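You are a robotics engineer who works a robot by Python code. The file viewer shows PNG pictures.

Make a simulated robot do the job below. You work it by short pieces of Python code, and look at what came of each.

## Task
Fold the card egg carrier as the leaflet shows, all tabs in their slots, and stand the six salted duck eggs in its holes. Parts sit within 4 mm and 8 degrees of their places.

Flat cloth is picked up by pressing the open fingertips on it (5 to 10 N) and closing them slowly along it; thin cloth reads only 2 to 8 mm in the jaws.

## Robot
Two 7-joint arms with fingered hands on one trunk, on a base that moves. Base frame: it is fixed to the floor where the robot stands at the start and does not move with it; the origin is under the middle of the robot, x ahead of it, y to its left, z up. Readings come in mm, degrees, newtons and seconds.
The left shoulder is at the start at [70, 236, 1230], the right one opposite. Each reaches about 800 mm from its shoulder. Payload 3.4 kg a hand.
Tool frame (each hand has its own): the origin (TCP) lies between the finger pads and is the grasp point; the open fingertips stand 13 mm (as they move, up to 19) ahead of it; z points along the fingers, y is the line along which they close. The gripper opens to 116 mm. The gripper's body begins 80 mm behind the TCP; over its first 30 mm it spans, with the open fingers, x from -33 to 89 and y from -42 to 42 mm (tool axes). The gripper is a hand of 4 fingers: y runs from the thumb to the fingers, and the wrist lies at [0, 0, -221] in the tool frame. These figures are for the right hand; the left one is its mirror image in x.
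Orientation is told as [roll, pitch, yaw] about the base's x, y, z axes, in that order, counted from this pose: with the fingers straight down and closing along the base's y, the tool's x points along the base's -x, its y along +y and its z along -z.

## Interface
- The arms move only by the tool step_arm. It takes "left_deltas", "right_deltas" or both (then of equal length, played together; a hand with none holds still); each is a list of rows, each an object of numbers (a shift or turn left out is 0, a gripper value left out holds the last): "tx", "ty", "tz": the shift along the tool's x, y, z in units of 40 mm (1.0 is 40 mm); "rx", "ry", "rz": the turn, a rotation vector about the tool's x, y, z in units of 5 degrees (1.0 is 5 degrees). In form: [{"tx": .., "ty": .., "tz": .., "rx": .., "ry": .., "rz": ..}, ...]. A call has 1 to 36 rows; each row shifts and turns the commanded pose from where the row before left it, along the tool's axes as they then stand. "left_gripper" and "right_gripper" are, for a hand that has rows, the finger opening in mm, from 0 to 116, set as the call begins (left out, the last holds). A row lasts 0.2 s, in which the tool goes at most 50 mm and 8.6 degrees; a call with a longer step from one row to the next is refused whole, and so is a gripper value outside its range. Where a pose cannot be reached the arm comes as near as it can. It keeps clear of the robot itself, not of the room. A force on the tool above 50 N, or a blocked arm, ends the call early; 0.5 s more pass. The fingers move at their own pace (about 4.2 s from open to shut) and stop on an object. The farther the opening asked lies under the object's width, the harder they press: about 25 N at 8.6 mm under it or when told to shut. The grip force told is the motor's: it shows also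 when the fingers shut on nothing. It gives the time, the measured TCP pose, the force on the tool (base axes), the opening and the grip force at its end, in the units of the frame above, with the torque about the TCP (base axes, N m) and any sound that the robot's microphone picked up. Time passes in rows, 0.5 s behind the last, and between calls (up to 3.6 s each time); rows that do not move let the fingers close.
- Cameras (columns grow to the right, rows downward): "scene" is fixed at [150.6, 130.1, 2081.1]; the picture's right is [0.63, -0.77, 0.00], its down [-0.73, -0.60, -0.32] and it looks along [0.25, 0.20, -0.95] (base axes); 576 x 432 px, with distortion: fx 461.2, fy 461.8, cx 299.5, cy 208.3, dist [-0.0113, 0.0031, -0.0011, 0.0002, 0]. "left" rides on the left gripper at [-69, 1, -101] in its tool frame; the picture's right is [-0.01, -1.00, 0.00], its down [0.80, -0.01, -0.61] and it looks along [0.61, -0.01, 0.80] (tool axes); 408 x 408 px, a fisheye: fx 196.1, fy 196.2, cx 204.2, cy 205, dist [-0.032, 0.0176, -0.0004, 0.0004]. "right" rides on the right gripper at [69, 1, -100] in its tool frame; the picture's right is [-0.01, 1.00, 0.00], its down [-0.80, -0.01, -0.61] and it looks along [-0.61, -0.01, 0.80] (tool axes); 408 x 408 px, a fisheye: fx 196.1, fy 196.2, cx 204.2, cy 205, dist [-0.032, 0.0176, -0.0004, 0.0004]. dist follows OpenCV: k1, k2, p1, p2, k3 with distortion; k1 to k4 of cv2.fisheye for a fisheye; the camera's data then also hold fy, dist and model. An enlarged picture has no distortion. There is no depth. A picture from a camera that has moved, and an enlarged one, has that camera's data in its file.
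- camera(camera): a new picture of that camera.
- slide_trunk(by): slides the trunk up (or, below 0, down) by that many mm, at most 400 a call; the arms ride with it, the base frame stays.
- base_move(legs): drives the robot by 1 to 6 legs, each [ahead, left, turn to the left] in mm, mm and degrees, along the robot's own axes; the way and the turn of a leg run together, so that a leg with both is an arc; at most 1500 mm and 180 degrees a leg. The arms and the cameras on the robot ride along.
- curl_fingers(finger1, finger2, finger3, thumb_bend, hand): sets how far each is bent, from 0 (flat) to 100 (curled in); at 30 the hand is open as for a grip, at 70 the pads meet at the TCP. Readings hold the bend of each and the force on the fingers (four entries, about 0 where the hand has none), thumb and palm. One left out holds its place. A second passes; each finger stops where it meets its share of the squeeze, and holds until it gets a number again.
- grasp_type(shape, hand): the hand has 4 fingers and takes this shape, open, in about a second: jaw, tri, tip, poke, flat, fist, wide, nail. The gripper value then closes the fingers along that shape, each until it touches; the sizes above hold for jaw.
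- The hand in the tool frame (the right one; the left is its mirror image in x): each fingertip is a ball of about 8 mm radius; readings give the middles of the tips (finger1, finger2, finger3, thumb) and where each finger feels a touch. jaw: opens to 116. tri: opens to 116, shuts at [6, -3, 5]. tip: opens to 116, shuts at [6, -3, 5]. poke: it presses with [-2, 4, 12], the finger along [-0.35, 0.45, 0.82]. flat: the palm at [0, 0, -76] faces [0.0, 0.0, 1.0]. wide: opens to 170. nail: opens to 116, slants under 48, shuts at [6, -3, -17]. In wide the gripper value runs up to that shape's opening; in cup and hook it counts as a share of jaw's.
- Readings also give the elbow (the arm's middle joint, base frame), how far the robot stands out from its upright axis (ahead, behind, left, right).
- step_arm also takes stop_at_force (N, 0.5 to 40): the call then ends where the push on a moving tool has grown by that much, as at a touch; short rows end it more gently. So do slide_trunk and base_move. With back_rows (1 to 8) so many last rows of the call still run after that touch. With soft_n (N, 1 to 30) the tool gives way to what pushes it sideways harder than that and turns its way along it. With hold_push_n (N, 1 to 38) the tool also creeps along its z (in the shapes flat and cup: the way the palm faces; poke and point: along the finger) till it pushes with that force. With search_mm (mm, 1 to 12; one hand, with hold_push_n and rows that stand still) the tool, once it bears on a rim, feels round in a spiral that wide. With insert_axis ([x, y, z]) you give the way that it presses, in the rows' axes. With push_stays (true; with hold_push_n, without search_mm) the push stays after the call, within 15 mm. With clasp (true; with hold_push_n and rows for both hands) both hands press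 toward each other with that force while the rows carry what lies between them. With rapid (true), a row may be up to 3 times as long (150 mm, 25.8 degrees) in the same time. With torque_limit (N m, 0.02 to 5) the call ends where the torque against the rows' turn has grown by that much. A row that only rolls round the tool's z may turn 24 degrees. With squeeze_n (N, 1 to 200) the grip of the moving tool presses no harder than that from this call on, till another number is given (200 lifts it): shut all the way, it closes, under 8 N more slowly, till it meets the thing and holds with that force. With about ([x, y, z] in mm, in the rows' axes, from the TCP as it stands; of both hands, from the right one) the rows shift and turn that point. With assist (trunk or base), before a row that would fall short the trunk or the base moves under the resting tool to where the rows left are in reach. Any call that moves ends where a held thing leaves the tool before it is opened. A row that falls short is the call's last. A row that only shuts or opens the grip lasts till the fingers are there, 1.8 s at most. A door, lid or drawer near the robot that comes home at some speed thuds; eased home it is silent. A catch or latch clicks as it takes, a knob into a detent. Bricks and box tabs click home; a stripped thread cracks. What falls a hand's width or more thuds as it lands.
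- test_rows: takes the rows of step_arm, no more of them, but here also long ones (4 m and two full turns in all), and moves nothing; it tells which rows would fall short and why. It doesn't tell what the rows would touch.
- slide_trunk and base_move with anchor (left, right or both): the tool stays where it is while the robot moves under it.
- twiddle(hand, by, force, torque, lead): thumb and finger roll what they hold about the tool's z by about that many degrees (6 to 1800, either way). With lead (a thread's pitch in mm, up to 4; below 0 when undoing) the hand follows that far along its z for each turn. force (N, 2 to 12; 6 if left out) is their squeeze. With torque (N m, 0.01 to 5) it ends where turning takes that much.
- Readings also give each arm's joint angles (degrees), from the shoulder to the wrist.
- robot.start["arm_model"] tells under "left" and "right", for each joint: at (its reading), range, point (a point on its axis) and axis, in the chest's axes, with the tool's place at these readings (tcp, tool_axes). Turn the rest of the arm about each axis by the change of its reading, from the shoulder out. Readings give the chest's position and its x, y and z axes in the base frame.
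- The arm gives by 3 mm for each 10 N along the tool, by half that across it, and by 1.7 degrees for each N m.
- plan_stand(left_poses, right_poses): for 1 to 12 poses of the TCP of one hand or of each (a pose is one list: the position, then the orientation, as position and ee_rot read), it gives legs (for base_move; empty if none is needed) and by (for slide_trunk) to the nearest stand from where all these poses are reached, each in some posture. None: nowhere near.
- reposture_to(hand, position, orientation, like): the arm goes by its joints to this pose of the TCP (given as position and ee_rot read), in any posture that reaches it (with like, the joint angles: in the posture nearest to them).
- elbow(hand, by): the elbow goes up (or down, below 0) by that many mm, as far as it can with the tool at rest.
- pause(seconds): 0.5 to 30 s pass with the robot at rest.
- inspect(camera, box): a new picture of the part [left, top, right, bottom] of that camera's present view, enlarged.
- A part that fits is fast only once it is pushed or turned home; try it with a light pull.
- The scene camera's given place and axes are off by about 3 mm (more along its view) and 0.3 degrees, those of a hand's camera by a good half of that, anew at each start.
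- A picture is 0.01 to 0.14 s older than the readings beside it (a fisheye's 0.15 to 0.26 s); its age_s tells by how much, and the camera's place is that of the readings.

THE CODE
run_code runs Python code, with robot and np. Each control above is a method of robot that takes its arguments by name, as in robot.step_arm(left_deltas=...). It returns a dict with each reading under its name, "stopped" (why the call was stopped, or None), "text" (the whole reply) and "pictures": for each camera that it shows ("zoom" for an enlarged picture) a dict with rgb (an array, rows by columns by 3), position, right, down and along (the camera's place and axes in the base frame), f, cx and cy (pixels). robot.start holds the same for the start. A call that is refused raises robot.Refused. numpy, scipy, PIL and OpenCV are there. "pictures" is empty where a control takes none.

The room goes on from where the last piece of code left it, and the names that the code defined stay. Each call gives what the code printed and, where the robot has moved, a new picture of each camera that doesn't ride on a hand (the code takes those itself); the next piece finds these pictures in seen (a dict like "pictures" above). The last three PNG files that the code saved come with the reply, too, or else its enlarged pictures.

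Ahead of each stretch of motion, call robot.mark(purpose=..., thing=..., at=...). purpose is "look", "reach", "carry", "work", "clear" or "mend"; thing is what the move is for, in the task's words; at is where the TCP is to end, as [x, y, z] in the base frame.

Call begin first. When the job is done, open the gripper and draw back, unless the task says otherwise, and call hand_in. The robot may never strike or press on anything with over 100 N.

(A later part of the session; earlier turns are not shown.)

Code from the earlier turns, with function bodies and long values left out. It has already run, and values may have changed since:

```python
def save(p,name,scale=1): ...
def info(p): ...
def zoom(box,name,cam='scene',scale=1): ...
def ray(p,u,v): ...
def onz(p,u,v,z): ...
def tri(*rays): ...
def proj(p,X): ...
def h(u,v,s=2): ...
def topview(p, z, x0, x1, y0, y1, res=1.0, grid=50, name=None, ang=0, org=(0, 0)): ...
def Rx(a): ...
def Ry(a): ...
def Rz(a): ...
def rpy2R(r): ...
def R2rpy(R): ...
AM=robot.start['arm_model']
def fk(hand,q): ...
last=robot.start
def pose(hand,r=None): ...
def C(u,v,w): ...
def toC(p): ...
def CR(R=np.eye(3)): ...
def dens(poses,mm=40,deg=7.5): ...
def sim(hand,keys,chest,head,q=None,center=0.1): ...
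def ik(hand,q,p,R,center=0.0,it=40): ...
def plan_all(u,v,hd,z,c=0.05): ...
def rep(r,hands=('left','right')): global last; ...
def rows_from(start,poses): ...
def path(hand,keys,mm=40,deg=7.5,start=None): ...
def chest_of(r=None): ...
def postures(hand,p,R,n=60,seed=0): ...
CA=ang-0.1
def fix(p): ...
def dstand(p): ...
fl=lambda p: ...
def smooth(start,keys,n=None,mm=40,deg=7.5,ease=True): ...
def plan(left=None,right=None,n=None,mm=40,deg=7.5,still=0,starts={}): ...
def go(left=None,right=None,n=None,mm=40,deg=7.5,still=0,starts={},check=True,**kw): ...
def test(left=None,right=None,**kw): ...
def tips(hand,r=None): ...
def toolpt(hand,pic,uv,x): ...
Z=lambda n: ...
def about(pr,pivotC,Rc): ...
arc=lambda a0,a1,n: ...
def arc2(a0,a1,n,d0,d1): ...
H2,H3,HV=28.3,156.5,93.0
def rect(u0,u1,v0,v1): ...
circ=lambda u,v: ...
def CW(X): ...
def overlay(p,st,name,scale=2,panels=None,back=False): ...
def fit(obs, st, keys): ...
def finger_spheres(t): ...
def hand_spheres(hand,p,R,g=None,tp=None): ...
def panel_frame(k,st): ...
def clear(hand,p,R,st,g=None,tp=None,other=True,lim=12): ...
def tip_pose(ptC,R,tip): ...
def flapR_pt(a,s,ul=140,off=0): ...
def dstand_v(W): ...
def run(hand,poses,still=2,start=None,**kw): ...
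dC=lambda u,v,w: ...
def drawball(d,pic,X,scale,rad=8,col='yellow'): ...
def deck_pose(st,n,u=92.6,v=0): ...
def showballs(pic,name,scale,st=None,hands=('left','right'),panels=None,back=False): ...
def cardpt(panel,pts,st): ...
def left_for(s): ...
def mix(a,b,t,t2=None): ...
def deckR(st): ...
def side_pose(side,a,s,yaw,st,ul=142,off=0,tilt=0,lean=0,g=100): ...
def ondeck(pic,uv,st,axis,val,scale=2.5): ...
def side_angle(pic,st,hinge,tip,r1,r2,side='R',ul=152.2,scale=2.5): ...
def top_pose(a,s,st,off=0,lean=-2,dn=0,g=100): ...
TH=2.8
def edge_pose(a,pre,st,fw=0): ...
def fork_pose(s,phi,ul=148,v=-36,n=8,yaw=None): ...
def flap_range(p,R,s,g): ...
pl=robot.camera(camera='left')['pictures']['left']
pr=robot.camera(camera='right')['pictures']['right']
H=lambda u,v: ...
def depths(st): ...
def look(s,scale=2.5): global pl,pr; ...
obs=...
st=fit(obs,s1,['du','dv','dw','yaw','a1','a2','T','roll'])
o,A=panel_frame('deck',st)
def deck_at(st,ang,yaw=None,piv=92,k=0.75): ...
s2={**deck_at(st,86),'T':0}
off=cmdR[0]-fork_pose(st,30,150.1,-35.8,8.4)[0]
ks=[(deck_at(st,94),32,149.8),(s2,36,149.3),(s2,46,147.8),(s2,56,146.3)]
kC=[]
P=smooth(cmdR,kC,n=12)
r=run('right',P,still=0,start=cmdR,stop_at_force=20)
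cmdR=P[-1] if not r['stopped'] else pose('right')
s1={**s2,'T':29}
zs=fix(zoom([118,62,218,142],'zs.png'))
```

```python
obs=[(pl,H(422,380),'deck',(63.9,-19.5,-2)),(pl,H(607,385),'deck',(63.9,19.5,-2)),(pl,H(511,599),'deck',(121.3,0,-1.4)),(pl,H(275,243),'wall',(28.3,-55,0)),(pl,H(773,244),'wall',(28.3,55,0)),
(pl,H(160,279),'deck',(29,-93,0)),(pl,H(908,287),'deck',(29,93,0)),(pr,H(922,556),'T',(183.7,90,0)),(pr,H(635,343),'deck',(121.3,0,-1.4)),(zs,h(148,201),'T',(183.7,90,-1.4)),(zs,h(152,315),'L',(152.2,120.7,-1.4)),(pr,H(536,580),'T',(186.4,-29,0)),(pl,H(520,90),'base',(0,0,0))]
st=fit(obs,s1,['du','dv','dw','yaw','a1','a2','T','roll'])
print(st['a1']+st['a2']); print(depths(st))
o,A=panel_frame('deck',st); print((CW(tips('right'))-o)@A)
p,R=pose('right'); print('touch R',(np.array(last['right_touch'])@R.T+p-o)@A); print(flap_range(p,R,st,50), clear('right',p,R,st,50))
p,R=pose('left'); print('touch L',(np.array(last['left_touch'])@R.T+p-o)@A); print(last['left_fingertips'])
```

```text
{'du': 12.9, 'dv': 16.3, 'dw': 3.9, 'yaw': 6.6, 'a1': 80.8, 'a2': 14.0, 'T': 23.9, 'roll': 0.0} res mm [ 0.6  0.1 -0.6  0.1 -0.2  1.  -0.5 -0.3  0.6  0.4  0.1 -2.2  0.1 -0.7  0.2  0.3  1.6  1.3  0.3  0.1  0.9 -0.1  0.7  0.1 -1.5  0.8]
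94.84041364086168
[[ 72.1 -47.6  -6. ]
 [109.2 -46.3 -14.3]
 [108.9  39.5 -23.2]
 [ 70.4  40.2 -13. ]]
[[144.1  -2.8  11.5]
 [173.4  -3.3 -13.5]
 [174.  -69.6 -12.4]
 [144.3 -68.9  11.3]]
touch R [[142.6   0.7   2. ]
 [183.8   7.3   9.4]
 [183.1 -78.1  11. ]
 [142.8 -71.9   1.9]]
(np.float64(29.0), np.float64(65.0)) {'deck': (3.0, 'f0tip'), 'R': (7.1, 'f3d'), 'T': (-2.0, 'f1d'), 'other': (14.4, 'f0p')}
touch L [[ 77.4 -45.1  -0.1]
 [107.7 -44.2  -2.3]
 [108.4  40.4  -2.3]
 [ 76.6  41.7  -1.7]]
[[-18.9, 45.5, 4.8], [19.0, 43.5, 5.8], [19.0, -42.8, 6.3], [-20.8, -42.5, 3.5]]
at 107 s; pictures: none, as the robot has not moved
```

```python
su=deck_at(st,99,yaw=4.5); su['du']+=-8.5-1.0; su['dv']+=-1.5; su['dw']+=-4.5
def flap_min(p,R,s,g):
    W,rad,names=hand_spheres('right',p,R,g); far=np.array([n[:2] in('f1','f2') for n in names]); nm=np.array(names)[far]
    best=None
    for a in np.arange(179,-10,-1.0):
        o,A=panel_frame('T',{**s,'T':a}); X=((W-o)@A)[far]; Q=np.clip(X,[H3,-90,-TH],[183.7,90,0]); d=np.linalg.norm(X-Q,axis=1)-np.minimum(rad[far],8.5)
        if d.min()<0: i=np.argmin(d); return a,nm[i],round(Q[i,0]-H3,1)
print('now',flap_min(*pose('right'),st,50))
for phi in (45,50,55):
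  for ul,n in ((144,9),(138,9),(134,9),(130,9),(134,14),(138,18),(138,24)):
    for g,v in ((50,-36),(30,-38)):
        p,R=fork_pose(su,phi,ul,v,n); c=clear('right',p,R,su,g,other=(pose('left')[0]+dC(-8.5,-1.5,-4.5),pose('left')[1],72),lim=10)
        print(phi,ul,n,g,toC(p),flap_min(p,R,su,g),{k:v for k,v in c.items() if k in('R','other','deck')})
```

```text
now (np.float64(26.0), np.str_('f1d'), np.float64(27.2))
45 144 9 50 [ -3.1 -22.  156.1] (np.float64(8.0), np.str_('f1d'), np.float64(27.2)) {'deck': (1.0, 'f3tip'), 'R': (8.1, 'f3d'), 'other': (15.3, 'f3tip')}
45 144 9 30 [ -2.9 -24.  156.1] (np.float64(8.0), np.str_('f1d'), np.float64(27.2)) {'deck': (1.0, 'f3tip'), 'other': (12.2, 'f3tip')}
45 138 9 50 [ -2.1 -21.9 150.2] (np.float64(16.0), np.str_('f1d'), np.float64(27.2)) {'deck': (1.0, 'f3tip'), 'R': (5.1, 'f3d'), 'other': (10.8, 'f3tip')}
45 138 9 30 [ -2.  -23.9 150.2] (np.float64(16.0), np.str_('f1d'), np.float64(27.2)) {'deck': (1.0, 'f3tip'), 'R': (8.3, 'f3d'), 'other': (6.9, 'f3tip')}
45 134 9 50 [ -1.5 -21.9 146.2] (np.float64(22.0), np.str_('f1d'), np.float64(27.2)) {'deck': (1.0, 'f3tip'), 'R': (3.1, 'f3d'), 'other': (8.0, 'f3tip')}
45 134 9 30 [ -1.3 -23.9 146.2] (np.float64(21.0), np.str_('f1d'), np.float64(27.2)) {'deck': (1.0, 'f3tip'), 'R': (5.9, 'f3d'), 'other': (3.5, 'f3tip')}
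45 130 9 50 [ -0.9 -21.8 142.3] (np.float64(27.0), np.str_('f1d'), np.float64(27.2)) {'deck': (1.0, 'f3tip'), 'R': (1.3, 'f3d'), 'other': (5.6, 'f3tip')}
45 130 9 30 [ -0.7 -23.8 142.2] (np.float64(26.0), np.str_('f1d'), np.float64(26.7)) {'deck': (1.0, 'f3tip'), 'R': (3.8, 'f3d'), 'other': (0.4, 'f3tip')}
45 134 14 50 [ -6.4 -22.3 145.4] (np.float64(30.0), np.str_('f1d'), np.float64(25.8)) {'deck': (3.1, 'f1d'), 'R': (3.9, 'f3d'), 'other': (6.2, 'f3tip')}
45 134 14 30 [ -6.3 -24.2 145.4] (np.float64(30.0), np.str_('f1d'), np.float64(27.2)) {'deck': (3.1, 'f1d'), 'R': (7.1, 'f3d'), 'other': (1.7, 'f3tip')}
45 138 18 50 [-11.  -22.6 148.7] (np.float64(32.0), np.str_('f1d'), np.float64(26.7)) {'deck': (2.4, 'f1d'), 'R': (6.2, 'f3d'), 'other': (7.0, 'f3tip')}
45 138 18 30 [-10.8 -24.6 148.7] (np.float64(32.0), np.str_('f1d'), np.float64(27.2)) {'deck': (2.3, 'f1d'), 'other': (3.4, 'f3tip')}
45 138 24 50 [-16.9 -23.1 147.8] (np.float64(179.0), np.str_('f1tip'), np.float64(0.0)) {'deck': (-2.5, 'f1tip'), 'R': (8.8, 'f3d'), 'other': (4.8, 'f3tip')}
45 138 24 30 [-16.7 -25.1 147.8] (np.float64(179.0), np.str_('f1tip'), np.float64(0.0)) {'deck': (-2.5, 'f1tip'), 'other': (0.8, 'f3tip')}
50 144 9 50 [ -4.6 -22.1 156.9] (np.float64(14.0), np.str_('f1d'), np.float64(27.2)) {'deck': (1.0, 'f3tip'), 'R': (7.5, 'f3d'), 'other': (15.3, 'f3tip')}
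50 144 9 30 [ -4.4 -24.1 156.9] (np.float64(13.0), np.str_('f1d'), np.float64(27.2)) {'deck': (1.0, 'f3tip'), 'other': (12.2, 'f3tip')}
50 138 9 50 [ -3.6 -22.  151. ] (np.float64(23.0), np.str_('f1d'), np.float64(27.2)) {'deck': (1.0, 'f3tip'), 'R': (4.5, 'f3d'), 'other': (10.8, 'f3tip')}
50 138 9 30 [ -3.5 -24.  150.9] (np.float64(23.0), np.str_('f1d'), np.float64(27.2)) {'deck': (1.0, 'f3tip'), 'R': (7.5, 'f3d'), 'other': (6.9, 'f3tip')}
50 134 9 50 [ -3. -22. 147.] (np.float64(29.0), np.str_('f1d'), np.float64(27.2)) {'deck': (1.0, 'f3tip'), 'R': (2.5, 'f3d'), 'other': (8.0, 'f3tip')}
50 134 9 30 [ -2.9 -24.  147. ] (np.float64(29.0), np.str_('f1d'), np.float64(27.2)) {'deck': (1.0, 'f3tip'), 'R': (5.4, 'f3d'), 'other': (3.5, 'f3tip')}
50 130 9 50 [ -2.4 -21.9 143. ] (np.float64(34.0), np.str_('f1d'), np.float64(26.2)) {'deck': (1.0, 'f3tip'), 'R': (1.3, 'f3d'), 'other': (5.6, 'f3tip')}
50 130 9 30 [ -2.2 -23.9 143. ] (np.float64(34.0), np.str_('f1d'), np.float64(27.2)) {'deck': (1.0, 'f3tip'), 'R': (3.8, 'f3d'), 'other': (0.4, 'f3tip')}
50 134 14 50 [ -7.9 -22.4 146.2] (np.float64(37.0), np.str_('f1d'), np.float64(27.2)) {'deck': (2.7, 'f1d'), 'R': (4.2, 'f3d'), 'other': (6.2, 'f3tip')}
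50 134 14 30 [ -7.8 -24.4 146.2] (np.float64(37.0), np.str_('f1d'), np.float64(25.9)) {'deck': (2.7, 'f1d'), 'R': (7.3, 'f3d'), 'other': (1.7, 'f3tip')}
50 138 18 50 [-12.5 -22.7 149.5] (np.float64(38.0), np.str_('f1d'), np.float64(27.2)) {'deck': (2.2, 'f1tip'), 'R': (6.5, 'f3d'), 'other': (6.4, 'f0p')}
50 138 18 30 [-12.3 -24.7 149.5] (np.float64(38.0), np.str_('f1d'), np.float64(27.2)) {'deck': (2.2, 'f1tip'), 'other': (3.4, 'f3tip')}
50 138 24 50 [-18.4 -23.2 148.6] (np.float64(179.0), np.str_('f1tip'), np.float64(0.0)) {'deck': (-1.3, 'f1tip'), 'R': (9.4, 'f3d'), 'other': (2.4, 'f0p')}
50 138 24 30 [-18.2 -25.2 148.6] (np.float64(179.0), np.str_('f1tip'), np.float64(0.0)) {'deck': (-1.3, 'f1tip'), 'other': (0.8, 'f3tip')}
55 144 9 50 [ -6.1 -22.2 157.5] (np.float64(19.0), np.str_('f1d'), np.float64(27.2)) {'deck': (1.0, 'f3tip'), 'R': (6.7, 'f3d'), 'other': (11.4, 'cam')}
55 144 9 30 [ -6.  -24.2 157.5] (np.float64(19.0), np.str_('f1d'), np.float64(27.2)) {'deck': (1.0, 'f3tip'), 'other': (11.5, 'f0p')}
55 138 9 50 [ -5.2 -22.2 151.6] (np.float64(29.0), np.str_('f1d'), np.float64(27.2)) {'deck': (1.0, 'f3tip'), 'R': (3.9, 'f3d'), 'other': (7.3, 'cam')}
55 138 9 30 [ -5.1 -24.2 151.6] (np.float64(29.0), np.str_('f1d'), np.float64(27.2)) {'deck': (1.0, 'f3tip'), 'R': (7.0, 'f3d'), 'other': (6.9, 'f3tip')}
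55 134 9 50 [ -4.6 -22.1 147.7] (np.float64(35.0), np.str_('f1d'), np.float64(27.2)) {'deck': (1.0, 'f3tip'), 'R': (2.5, 'f3d'), 'other': (4.3, 'f0p')}
55 134 9 30 [ -4.4 -24.1 147.7] (np.float64(35.0), np.str_('f1d'), np.float64(27.2)) {'deck': (1.0, 'f3tip'), 'R': (5.4, 'f3d'), 'other': (3.5, 'f3tip')}
55 130 9 50 [ -4.  -22.1 143.7] (np.float64(42.0), np.str_('f1d'), np.float64(27.2)) {'deck': (1.0, 'f3tip'), 'R': (1.9, 'f3d'), 'other': (1.5, 'f0p')}
55 130 9 30 [ -3.8 -24.  143.7] (np.float64(41.0), np.str_('f1d'), np.float64(26.0)) {'deck': (1.0, 'f3tip'), 'R': (4.3, 'f3d'), 'other': (0.4, 'f3tip')}
55 134 14 50 [ -9.5 -22.5 146.9] (np.float64(43.0), np.str_('f1d'), np.float64(25.6)) {'deck': (2.1, 'f1d'), 'R': (4.8, 'f3d'), 'other': (1.1, 'f0p')}
55 134 14 30 [ -9.4 -24.5 146.9] (np.float64(43.0), np.str_('f1d'), np.float64(27.2)) {'deck': (2.1, 'f1d'), 'R': (7.9, 'f3d'), 'other': (1.2, 'f0p')}
55 138 18 50 [-14.1 -22.9 150.2] (np.float64(43.0), np.str_('f1d'), np.float64(27.0)) {'deck': (2.4, 'f1tip'), 'R': (6.9, 'f3d'), 'other': (1.4, 'f0p')}
55 138 18 30 [-13.9 -24.9 150.2] (np.float64(43.0), np.str_('f1d'), np.float64(25.7)) {'deck': (2.4, 'f1tip'), 'other': (1.0, 'f0p')}
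55 138 24 50 [-20.  -23.3 149.3] (np.float64(131.0), np.str_('f1tip'), np.float64(0.0)) {'deck': (0.8, 'f1tip'), 'other': (-2.0, 'f0p')}
55 138 24 30 [-19.8 -25.3 149.3] (np.float64(131.0), np.str_('f1tip'), np.float64(0.0)) {'deck': (0.8, 'f1tip'), 'other': (-3.2, 'f0p')}
at 107 s; pictures: none, as the robot has not moved
```

```python
k1=fork_pose(su,53,143,-36,10); k2=fork_pose(su,50,139,-36,18.5)
P=smooth(cmdR,[k1],n=4)+smooth(k1,[k2],n=4)
rows=rows_from(cmdR,P)+Z(1)
robot.mark(purpose='work',thing='front flap of the egg carrier',at=fl(P[-1][0]))
r=robot.step_arm(right_deltas=rows,left_deltas=Z(len(rows)),left_gripper=0,squeeze_n=200); rep(r)
cmdR=P[-1] if not r['stopped'] else pose('right')
s1={**su,'T':36}; look(s1)
zs=fix(zoom([118,62,218,142],'zs.png')); showballs(zs,'zs.png',2,s1)
```

```text
t 109.3 stopped: None
left C [12.3 14.9 90.9] base [466.8 858.7 942.9] rpyC [ -6.3  84.7 174.2] F_C [0.3 1.  0. ] M [0.1, 0.15, -0.09] grip 69.7 25.4 ff [30.3, 32.7, 26.6, 0.1, 30.8, 0.0] q [13.0, 20.5, -78.4, 86.5, -77.5, -60.9, 19.6]
right C [-12.8 -21.9 152.1] base [ 447.3  818.6 1004.1] rpyC [ -0.3 -49.9   4.7] F_C [-1.  -0.2  0.9] M [-0.05, 0.03, 0.01] grip 50.4 0.0 ff [0.7, 0.0, 0.9, 0.0, 0.0, 0.0] q [50.4, 21.1, -98.5, 116.4, -1.7, -101.2, 12.5]
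  * left_touch [[-15.3, 42.2, 0.8], [14.3, 42.8, -9.8], [15.3, -41.2, -21.4], [-17.1, -43.3, -9.1]]
  * right_touch [[12.1, 32.5, 9.6], None, [-9.6, -45.2, -24.9], None]
  * left joints allow a turn about the tool's z of [220.0, -150.0]
  * right joints allow a turn about the tool's z of [210.0, -240.0]
at 109 s; pictures: scene, pl.png, pr.png, zs.png
```

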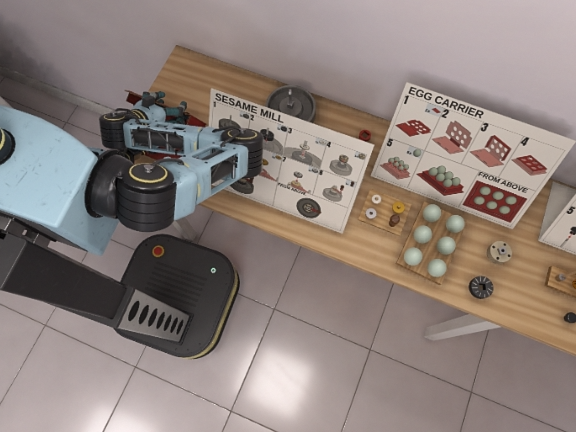

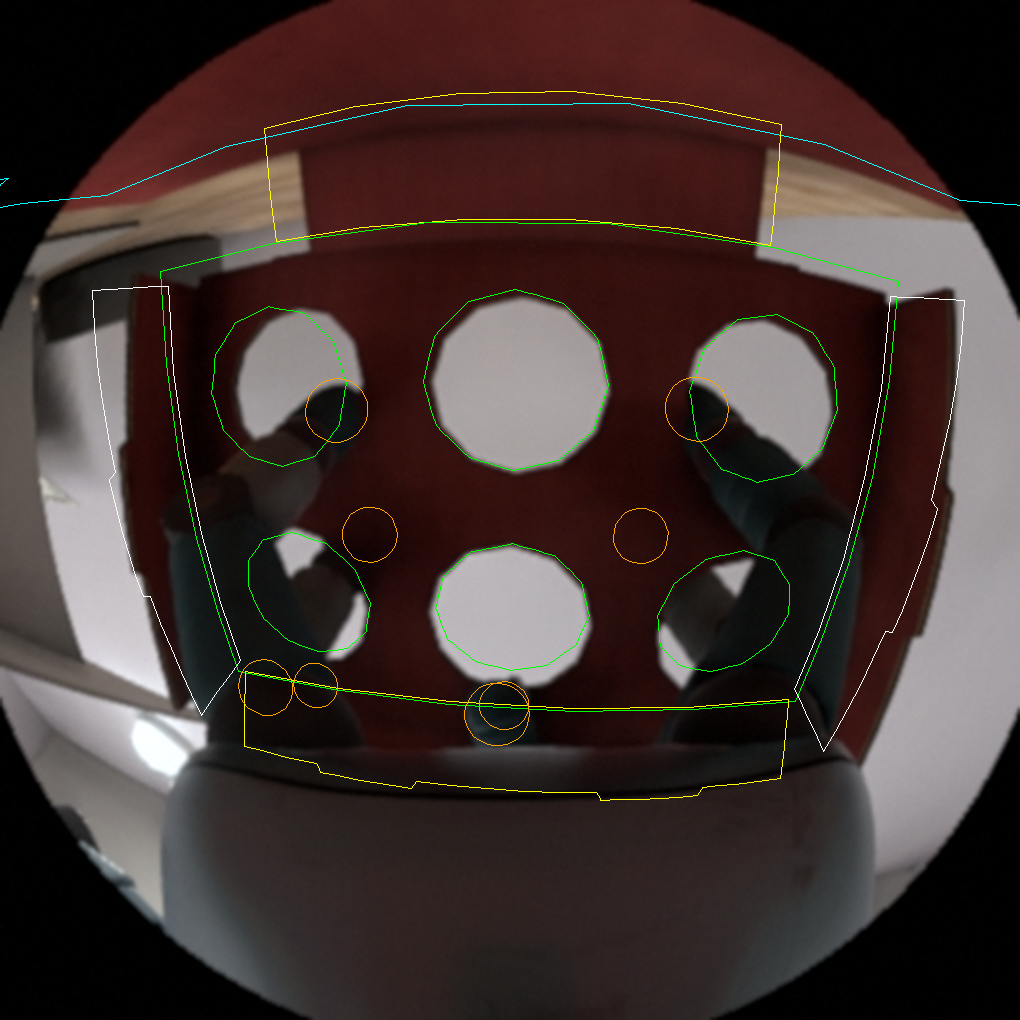

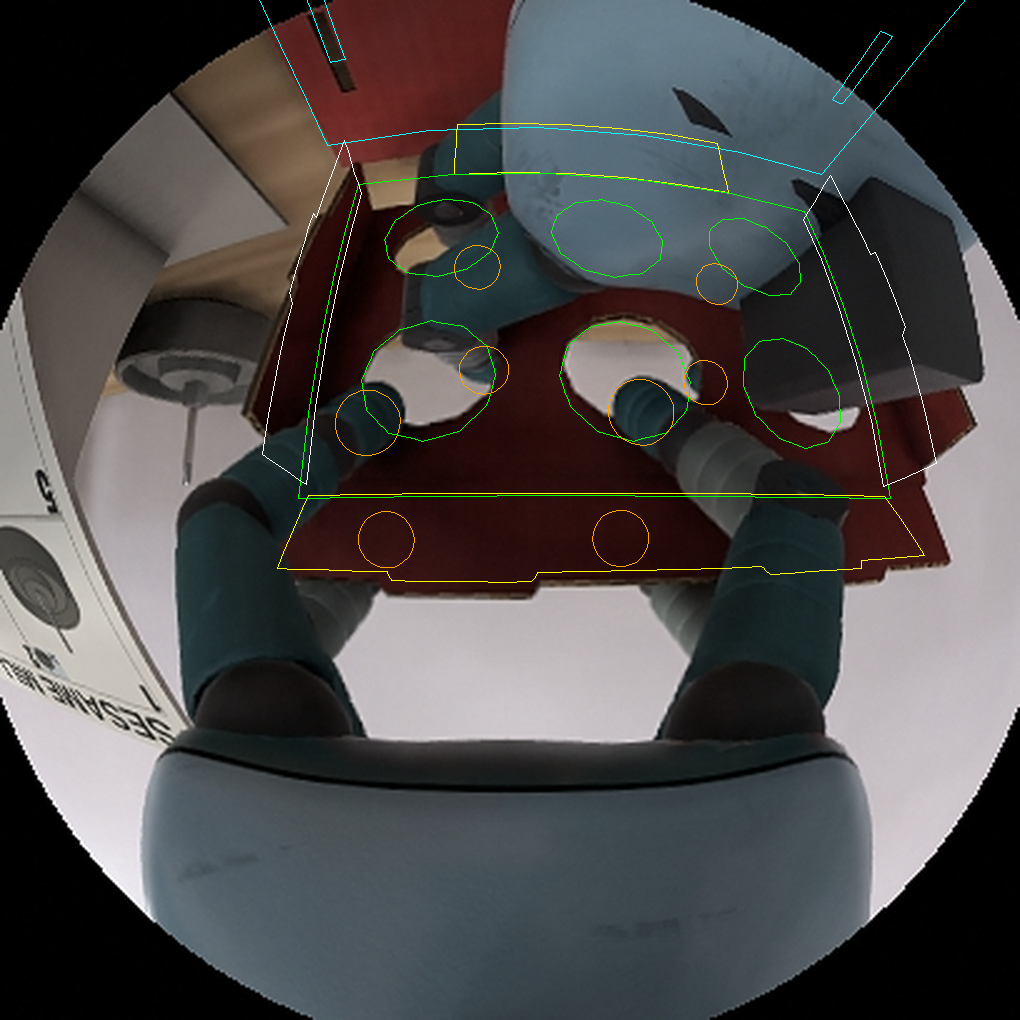

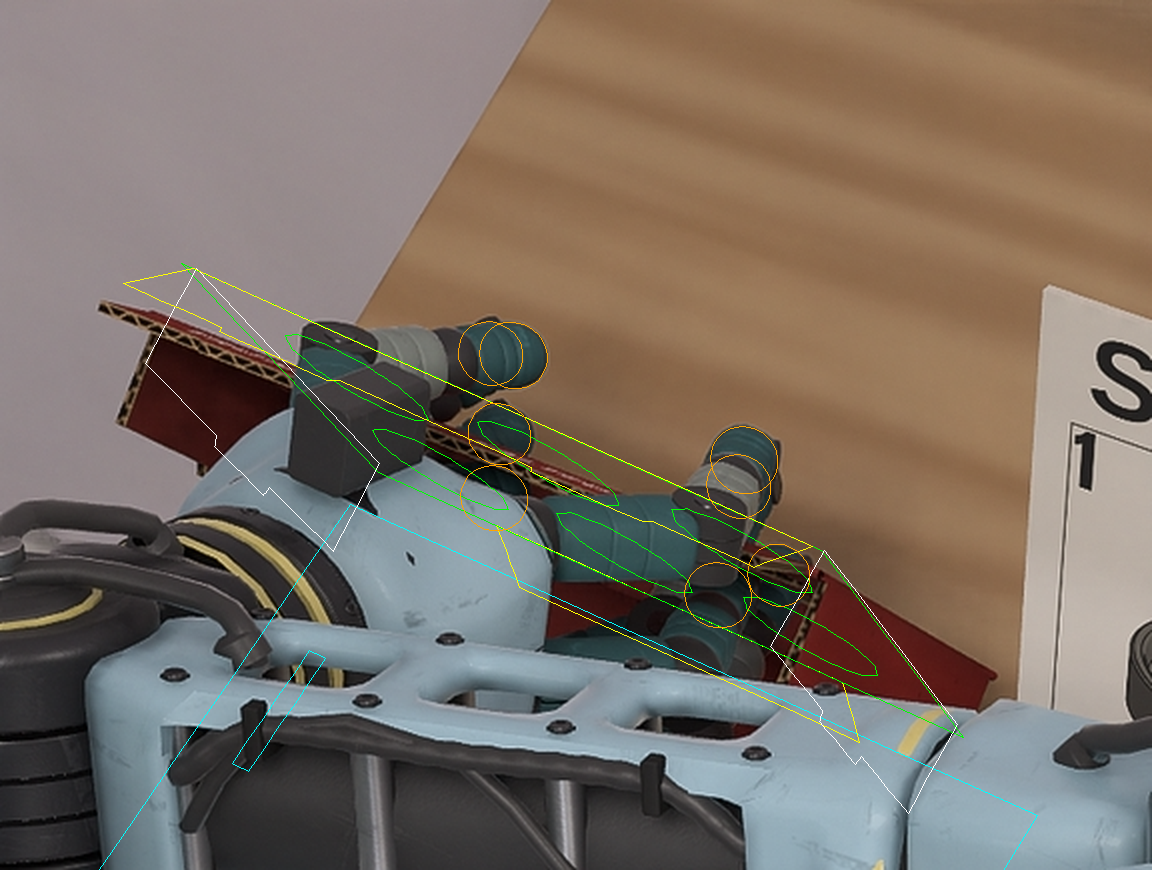

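```python
obs=[(pl,H(431,383),'deck',(63.9,-19.5,-2)),(pl,H(609,387),'deck',(63.9,19.5,-2)),(pl,H(511,617),'deck',(121.3,0,-1.4)),(pl,H(310,250),'wall',(28.3,-55,0)),(pl,H(756,257),'wall',(28.3,55,0)),
(pl,H(200,280),'deck',(29,-93,0)),(pl,H(884,291),'deck',(29,93,0)),(pr,H(948,562),'T',(183.7,90,0)),(zs,h(101,305),'T',(183.7,90,-1.4)),(zs,h(122,424),'L',(152.2,120.7,-1.4)),(pr,H(531,595),'T',(186.4,-29,0)),(pl,H(528,122),'base',(0,0,0)),(pr,H(348,91),'base',(-44.8,-93.5,0)),(zs,h(997,673),'base',(0,-111,0))]
st=fit(obs,s1,['du','dv','dw','yaw','a1','a2','T','roll'])
print(st['a1']+st['a2']); print(depths(st))
o,A=panel_frame('deck',st); print((CW(tips('right'))-o)@A)
def touches(hand,st):
    o,A=panel_frame('deck',st); p,R=pose(hand)
    return [None if t is None else np.round((R@np.array(t)+p-o)@A,1) for t in last.get(hand+'_touch',[])]
print(touches('right',st)); print(touches('left',st)); print(last['left_fingertips'],last['left_bend'])
showballs(pl,'pl.png',2.5,st); showballs(pr,'pr.png',2.5,st)
```

```text
{'du': 25.3, 'dv': 20.0, 'dw': 3.9, 'yaw': 7.9, 'a1': 92.4, 'a2': 17.2, 'T': 11.1, 'roll': -0.2} res mm [ 3.6  0.1  1.7  0.8  2.1  1.5  2.3  0.7  2.7  1.2  3.1 -1.5  2.1  0.8  0.8  1.1 -1.7  0.1 -0.8 -0.9  1.   1.   2.1  2.5  2.3  6.8 18.9 18.1]
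109.55677520240143
[[ 70.4 -48.1  -2.2]
 [106.1 -45.7 -17.2]
 [103.4  31.7 -26.8]
 [ 66.3  40.9 -11.1]]
[[141.9  -3.3  10.3]
 [162.3  -5.3 -22.8]
 [163.7 -71.5 -18.6]
 [145.  -69.   13.1]]
[array([141.7,  -4.3,   1.7]), None, array([184. , -81.1,   4.7]), None]
[array([ 76.2, -45.1,   1.1]), array([107.5, -45.1,  -1.6]), array([110.7,  39.7,  -2.2]), array([76.1, 41. ,  0. ])]
[[-19.1, 44.6, 6.6], [19.6, 41.4, 4.9], [19.2, -36.6, 4.8], [-21.3, -44.9, 5.0]] [45.0, 47.0, 50.0, 45.0]
at 109 s; pictures: pl.png, pr.png
```

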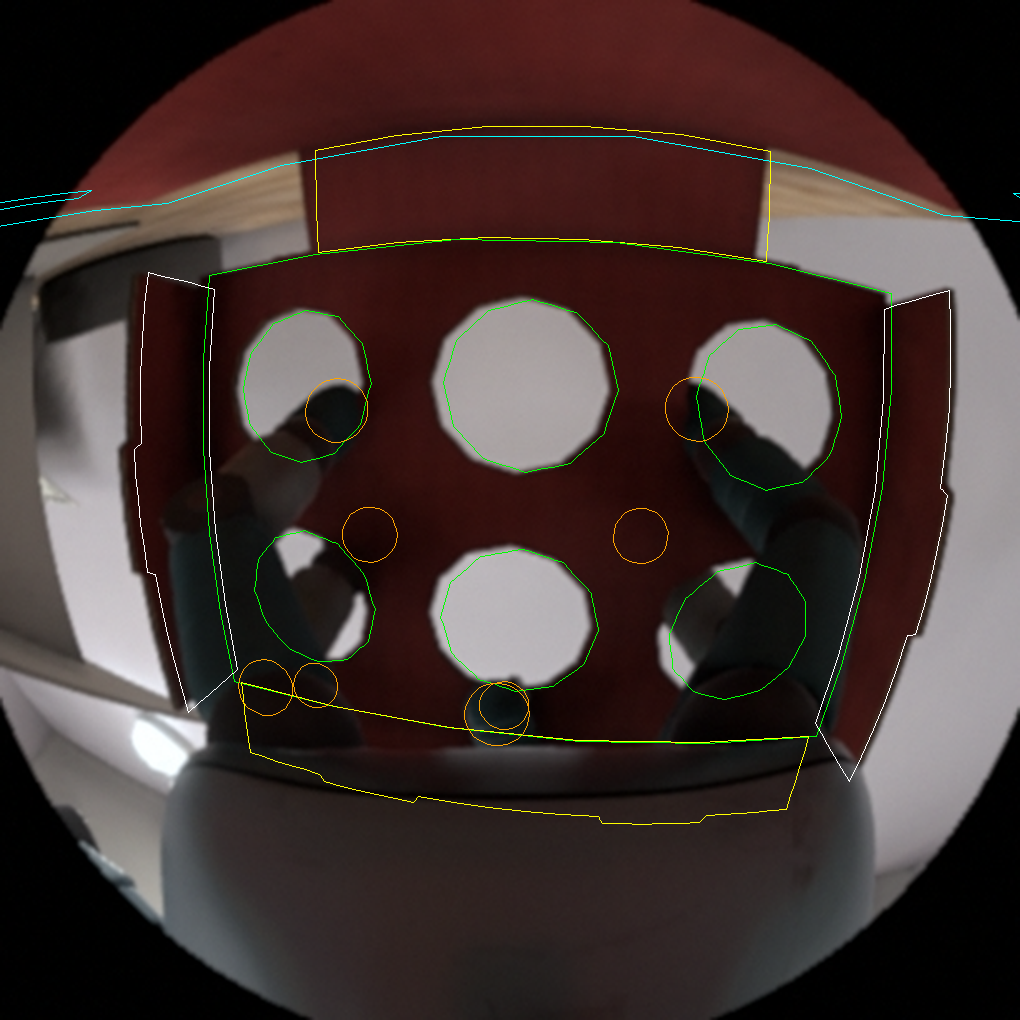

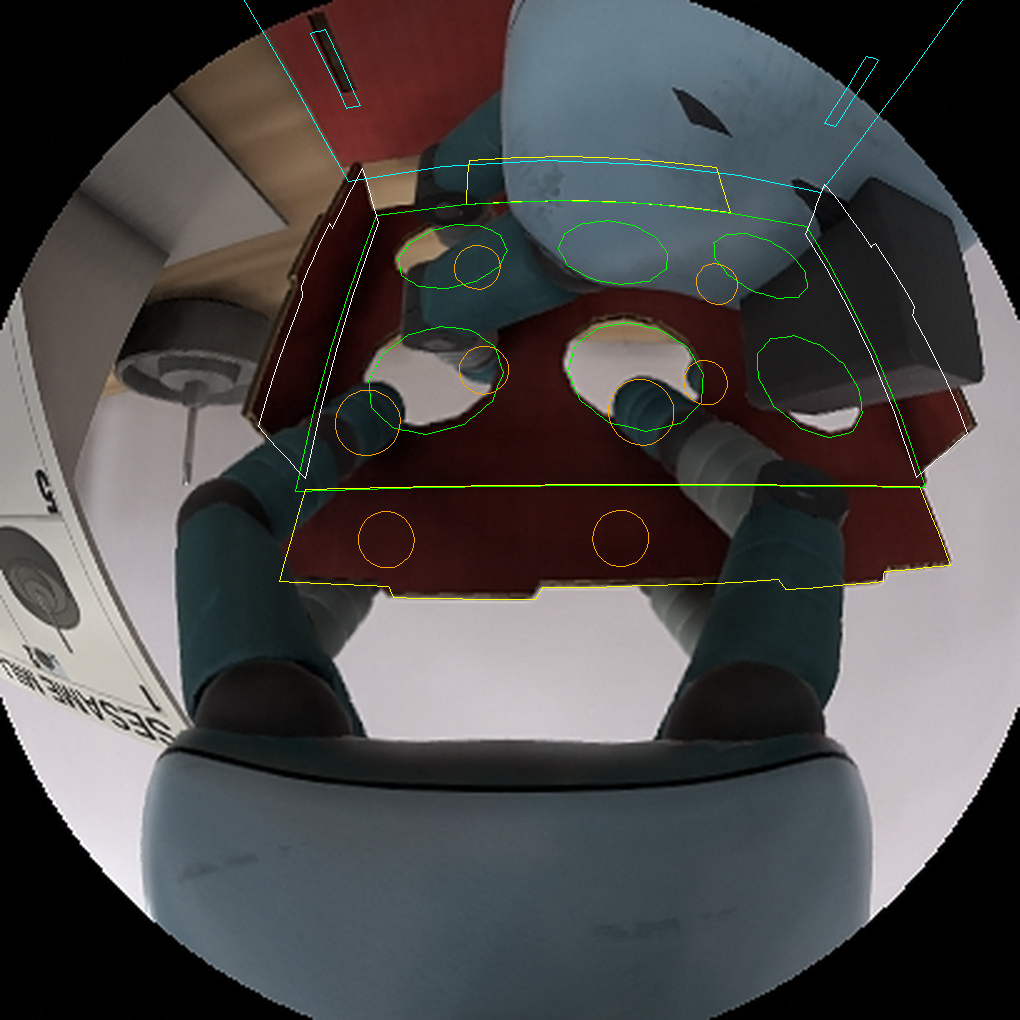

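```python
obs[-1]=(zs,h(997,673),'deck',(29,-93,-2.8))
st=fit(obs,s1,['du','dv','dw','yaw','a1','a2','T','roll'])
print(st['a1']+st['a2']); print(depths(st)); print(touches('right',st)); print(touches('left',st))
kD=[fork_pose(st,42,157,-30,17),fork_pose(st,30,186,-16,21),fork_pose(st,18,203,-5,14),fork_pose(st,10,199,0,1.0)]
P=smooth(cmdR,kD,n=8)
for i,(p,R) in enumerate(P):
    g=max(20,50-5.5*i); print(i,toC(p),g,clear('right',p,R,st,g,lim=8))
print(robot.test_rows(right_deltas=rows_from(cmdR,P))['text']); print(AM['right']['range'])
```

```text
{'du': 19.7, 'dv': 17.3, 'dw': 3.5, 'yaw': 6.7, 'a1': 80.3, 'a2': 30.0, 'T': 8.8, 'roll': -0.1} res mm [ 1.5 -0.6 -0.1 -0.2  0.4  1.3 -0.2  0.5  0.3  0.3  0.1 -1.8 -0.6 -0.7 -0.4  0.1  0.2  0.4  0.9 -0.1 -0.1  0.1 -0.6  0.7 -1.3  0.8 -2.2  0.1]
110.3475748546087
[[ 70.9 -46.3  -4. ]
 [106.4 -43.7 -19.5]
 [104.   33.8 -27.5]
 [ 67.2  42.9 -11.1]]
[array([142.4,  -2.9,  -0.2]), None, array([184.3, -80. ,   0.7]), None]
[array([ 76.7, -43.3,  -0.7]), array([108. , -43.4,  -3.9]), array([111.6,  41.3,  -2.8]), array([77.1, 42.7, -0.1])]
0 [-19.3 -20.  156.2] 50.0 {'deck': (6.2, 'f0tip'), 'T': (2.6, 'f2d'), 'other': (10.4, 'f3tip')}
1 [-25.2 -16.2 163.7] 44.5 {'T': (5.9, 'f2d'), 'other': (14.4, 'f0d')}
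2 [-32.  -10.6 174. ] 39.0 {'other': (17.3, 'f0d')}
3 [-35.2  -5.1 183.7] 33.5 {'other': (20.6, 'f0tip')}
4 [-34.5  -0.5 192. ] 28.0 {}
5 [-33.7   4.3 198.3] 22.5 {}
6 [-30.3   9.1 198.9] 20 {}
7 [-19.1  13.  197.4] 20 {'T': (6.1, 'f3tip')}
every row is in reach
right fingertips at the last pose, as now bent (base frame): [[411.0, 880.0, 1041.0], [447.0, 890.0, 1049.0], [464.0, 826.0, 1049.0], [429.0, 817.0, 1042.0]]
[[-66.0, 170.0], [-23.0, 147.0], [-147.0, 147.0], [2.0, 144.0], [-164.0, 164.0], [-115.0, 115.0], [-172.0, 172.0]]
at 109 s; pictures: scene
```

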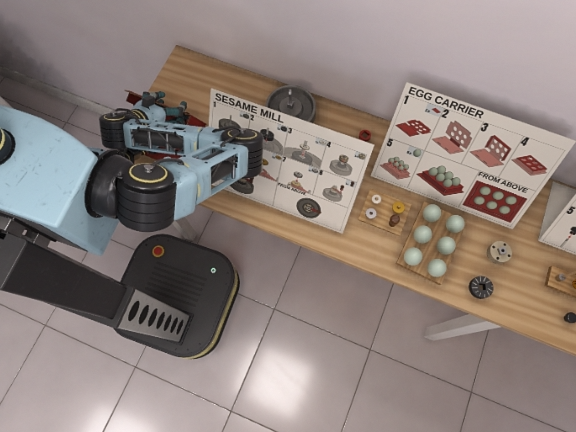

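```python
kD[-1]=fork_pose(st,10,198,0,0.0)
P=smooth(cmdR,kD,n=8)
robot.mark(purpose='mend',thing='front flap of the egg carrier',at=fl(P[-1][0]))
r=run('right',P,still=0,start=cmdR,right_gripper=20)
cmdR=P[-1] if not r['stopped'] else pose('right')
look(st)
zs=fix(zoom([118,62,218,142],'zs.png')); showballs(zs,'zs.png',2,st)
print(last['right_fingertips'])
```

```text
t 111.4 stopped: None
left C [12.7 15.2 90.7] base [467.1 859.  942.7] rpyC [ -4.8  84.7 175.7] F_C [ 0.2 -0.4  0.7] M [0.04, 0.12, 0.03] grip 69.8 24.9 ff [30.1, 33.1, 26.6, 0.1, 31.0, 0.1] q [13.0, 20.5, -78.4, 86.6, -77.4, -61.0, 19.6]
right C [-17.4  14.  196. ] base [ 437.5  853.4 1048. ] rpyC [ 0.1 -9.7  6.7] F_C [0.3 0.1 0.4] M [0.0, 0.0, -0.03] grip 20.4 0.0 ff [0.0, 0.0, 0.0, 0.0, 0.1, 0.0] q [53.2, 13.4, -69.4, 103.7, 46.3, -105.2, -8.9]
  * left_touch [[-15.4, 42.2, 0.9], [15.1, 43.0, -9.8], [14.7, -40.6, -21.8], [-16.8, -43.3, -9.3]]
  * right joints allow a turn about the tool's z of [190.0, -180.0]
[[19.2, 16.6, 4.7], [-19.3, 16.4, 4.1], [-18.7, -17.6, 5.3], [18.4, -18.0, 3.8]]
at 111 s; pictures: scene, pl.png, pr.png, zs.png
```

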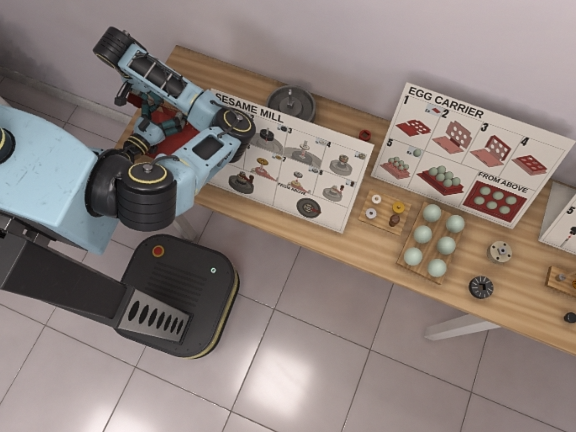

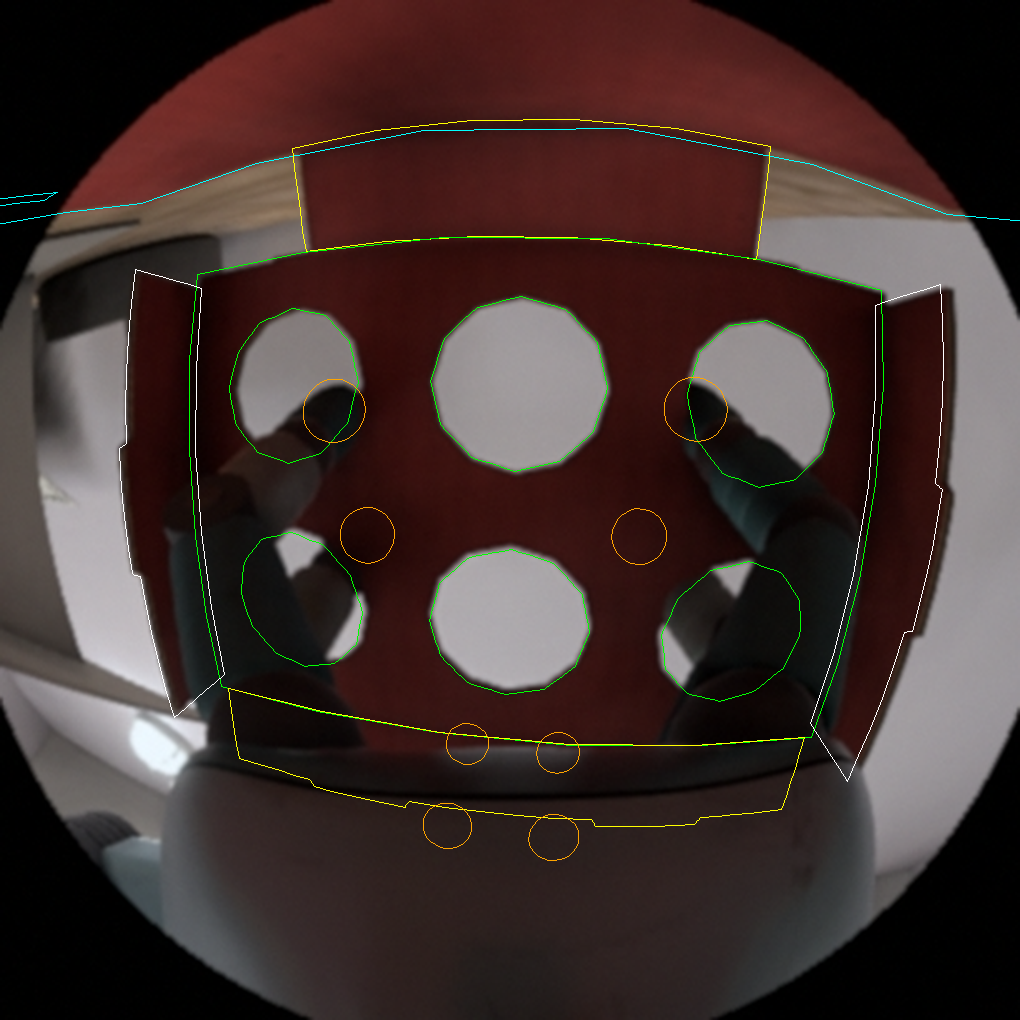

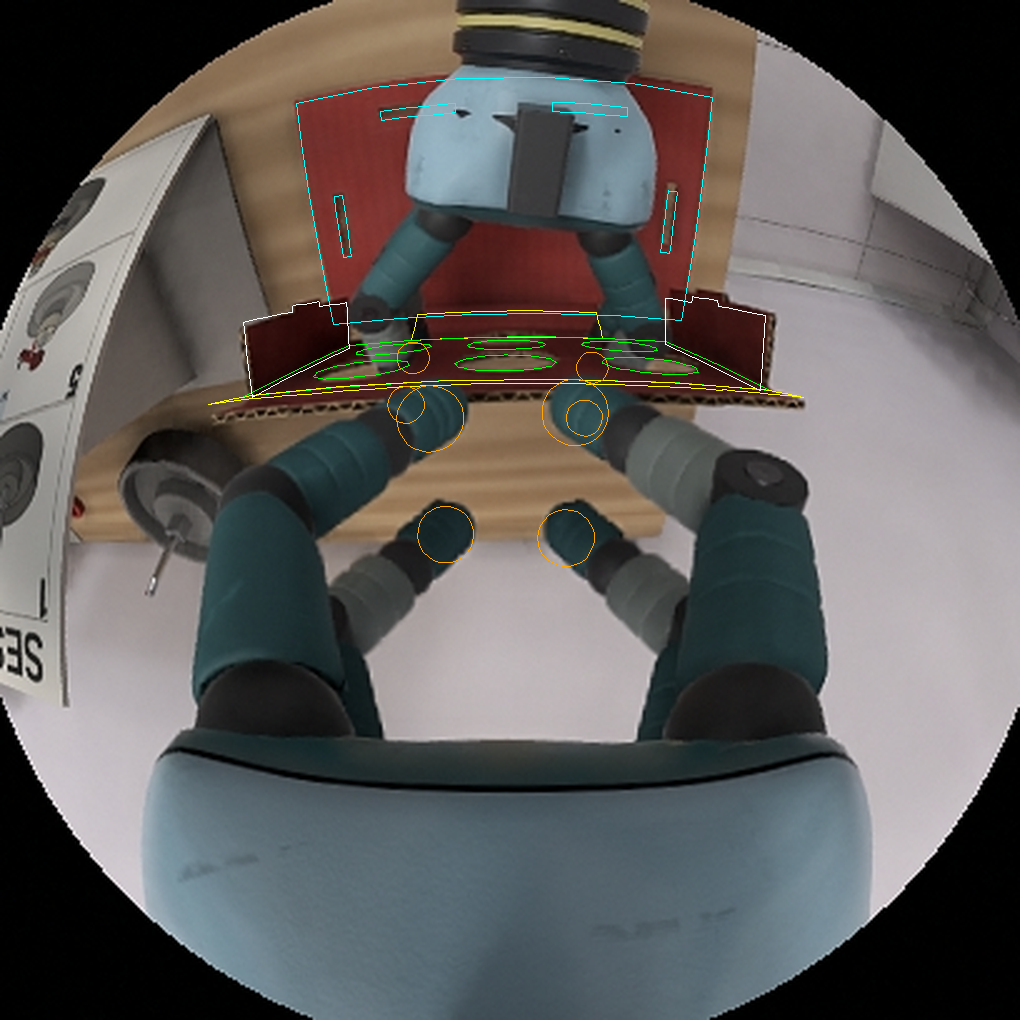

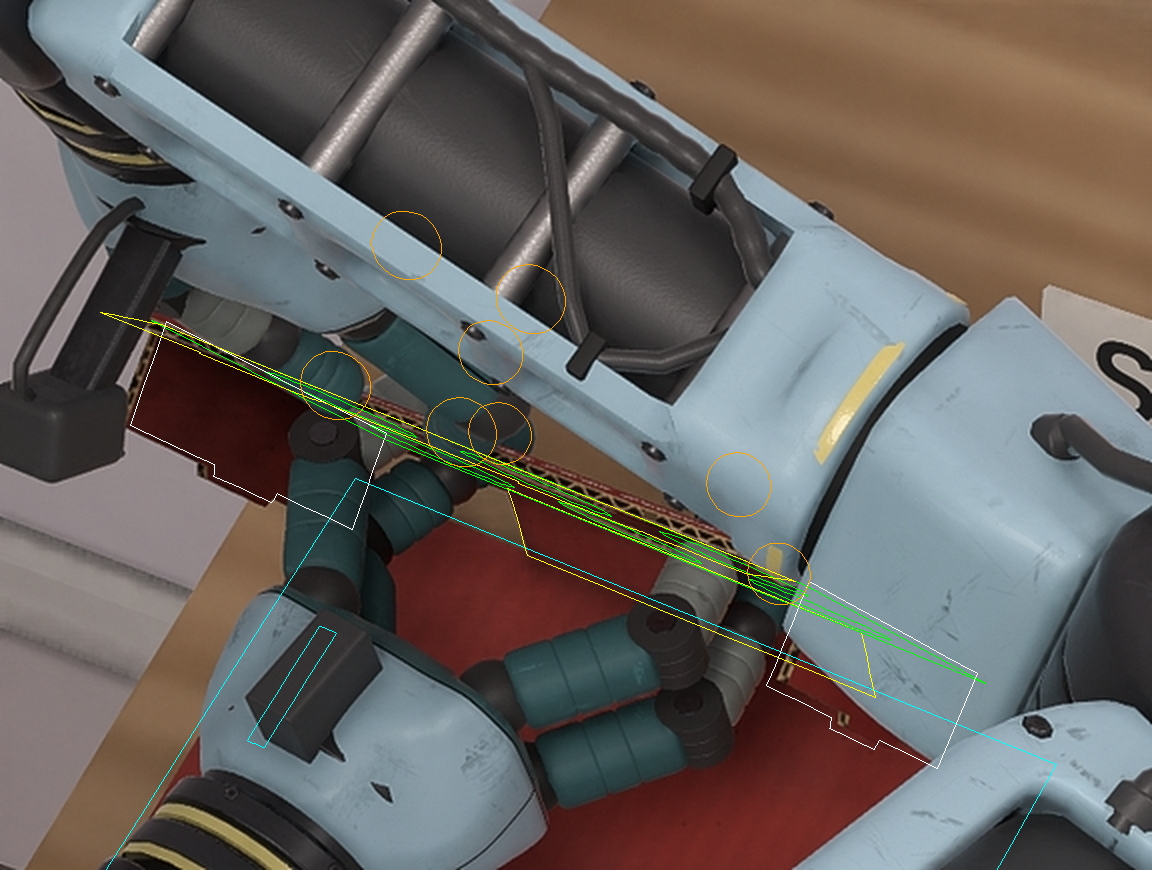

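```python
zr=zoom([150,125,260,200],'zr.png',cam='right',scale=2)
print(zr['rgb'].shape)
print(seen.keys())
```

```text
(408, 408, 3)
dict_keys(['scene'])
at 111 s; pictures: zr.png
```

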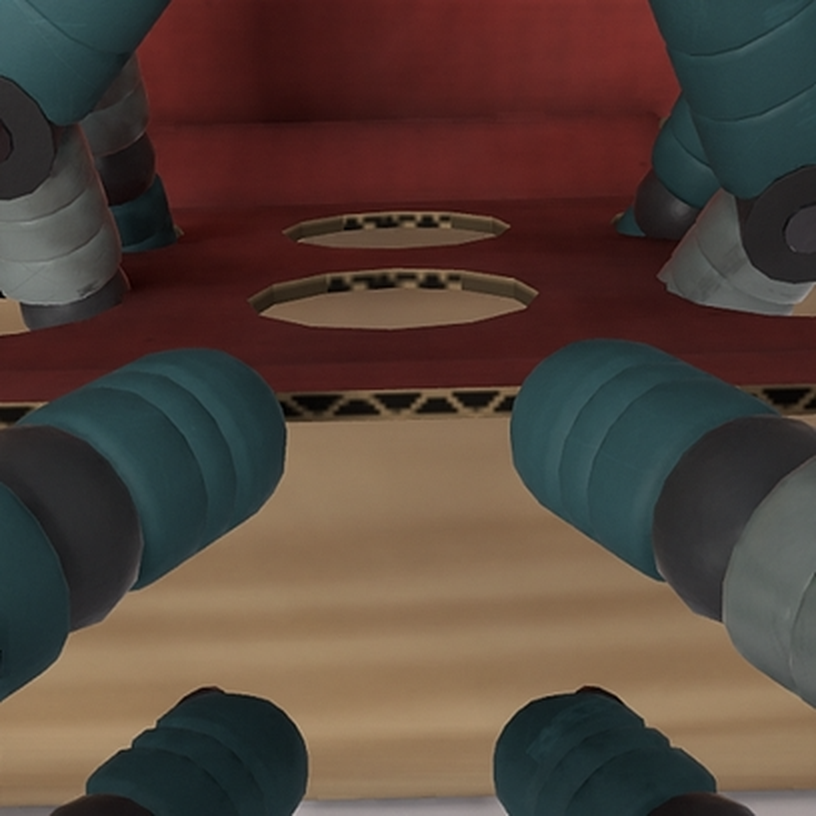

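```python
obs=[(pl,H(431,383),'deck',(63.9,-19.5,-2)),(pl,H(609,387),'deck',(63.9,19.5,-2)),(pl,H(511,619),'deck',(121.3,0,-1.4)),(pl,H(310,250),'wall',(28.3,-55,0)),(pl,H(756,257),'wall',(28.3,55,0)),
(pl,H(200,280),'deck',(29,-93,0)),(pl,H(884,291),'deck',(29,93,0)),(pr,H(804,403),'T',(183.7,90,-1.4)),(pr,H(213,418),'T',(183.7,-90,-1.4)),(pl,H(528,122),'base',(0,0,0)),(pr,H(294,101),'base',(-145.3,-111,0)),(pr,H(712,88),'base',(-145.3,111,0)),
(zr,h(393,297),'deck',(121.3,0,0)),(zr,h(396,230),'deck',(63.9,0,0))]
st=fit(obs,st,['du','dv','dw','yaw','a1','a2','T','roll']); print(st['a1']+st['a2'])
o,A=panel_frame('deck',st); p,R=pose('right')
Eb=ondeck(zr,(398,418),st,0,183.7,2); Ef=ondeck(zr,(398,390),st,0,183.6,2); print('edge back/front',Eb,Ef)
for uv in ((205,430),(592,420)):
    c,d=ray(zr,*h(*uv)); cl=(c-p)@R; dl=d@R; X=cl+dl*(5-cl[2])/dl[2]; print('tip tool',X,'deck',(R@X+p-o)@A)
print('nominal',(R@np.array([19,0,5])+p-o)@A,'cmd',(cmdR[1]@np.array([19,0,5])+cmdR[0]-o)@A)
```

```text
{'du': 16.1, 'dv': 17.3, 'dw': 3.8, 'yaw': 7.3, 'a1': 74.2, 'a2': 36.1, 'T': 4.2, 'roll': -0.4} res mm [ 1.2 -0.4  0.1  0.1  0.2  1.7 -0.5  0.5  1.2  0.3 -0.2 -1.8  0.9 -0.7  0.2  0.3 -0.3 -0.2 -1.   0.  -0.3 -0.6 -0.7  0.7 -0.3 -0.3 -0.8  2.2]
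110.27118280149568
edge back/front [183.7   0.9  -1.5] [183.6   1.    1.1]
tip tool [ 20.7 -15.5   5. ] deck [197.5 -15.6   1.2]
tip tool [21.3 17.6  5. ] deck [197.8  17.6   1.4]
nominal [197.3  -0.1  -0.7] cmd [198.1  -0.8  -0.5]
at 111 s; pictures: none, as the robot has not moved
```

```python
oD,AD=panel_frame('deck',st); pT=cmdR[0]+AD@[-5.9,0,-2.6]; RT=cmdR[1]
def ep(dn,fw): return (pT+AD@[-dn,0,fw],RT)
P=[ep(-2.5,0),ep(0.5,0),ep(3,0.8),ep(5.5,2.2)]
robot.mark(purpose='work',thing='front flap of the egg carrier',at=fl(ep(20,25)[0]))
r=run('right',P,still=0,start=cmdR)
cmdR=P[-1] if not r['stopped'] else pose('right')
print(last['right_fingertips']); print('F deck',np.array(last['right_contact_force'])@AD)
zr=zoom([150,125,260,200],'zr.png',cam='right',scale=2); look(st)
```

```text
t 112.6 stopped: None
left C [12.9 14.6 88.4] base [467.4 858.4 940.4] rpyC [ -7.   84.7 173.6] F_C [ 2.4  1.1 -7.1] M [0.17, -0.01, 0.06] grip 69.8 25.2 ff [31.0, 30.9, 24.2, 0.0, 31.5, 0.0] q [13.1, 20.3, -78.4, 85.9, -77.6, -61.0, 20.0]
right C [-13.9  14.2 191.1] base [ 441.   854.1 1043.1] rpyC [-0.1 -9.6  6.8] F_C [-4.  -3.1 12.3] M [-0.28, 0.2, -0.04] grip 20.8 0.2 ff [1.8, 0.0, 0.0, 0.0, 11.1, 0.0] q [53.1, 13.3, -69.7, 102.1, 46.1, -104.2, -9.9]
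  * left_touch [[-15.0, 42.4, 0.5], [15.1, 41.9, -9.6], [15.0, -39.9, -21.7], [-16.6, -42.5, -8.0]]
  * right_touch [[21.3, 18.2, 13.0], None, None, [19.8, -20.1, 13.6]]
  * right joints allow a turn about the tool's z of [200.0, -180.0]
[[18.9, 17.0, 3.7], [-19.3, 16.4, 4.1], [-18.7, -17.6, 5.3], [19.2, -16.9, 4.0]]
F deck [13.  -2.7 -0.2]
at 113 s; pictures: scene, zr.png, pl.png, pr.png
```

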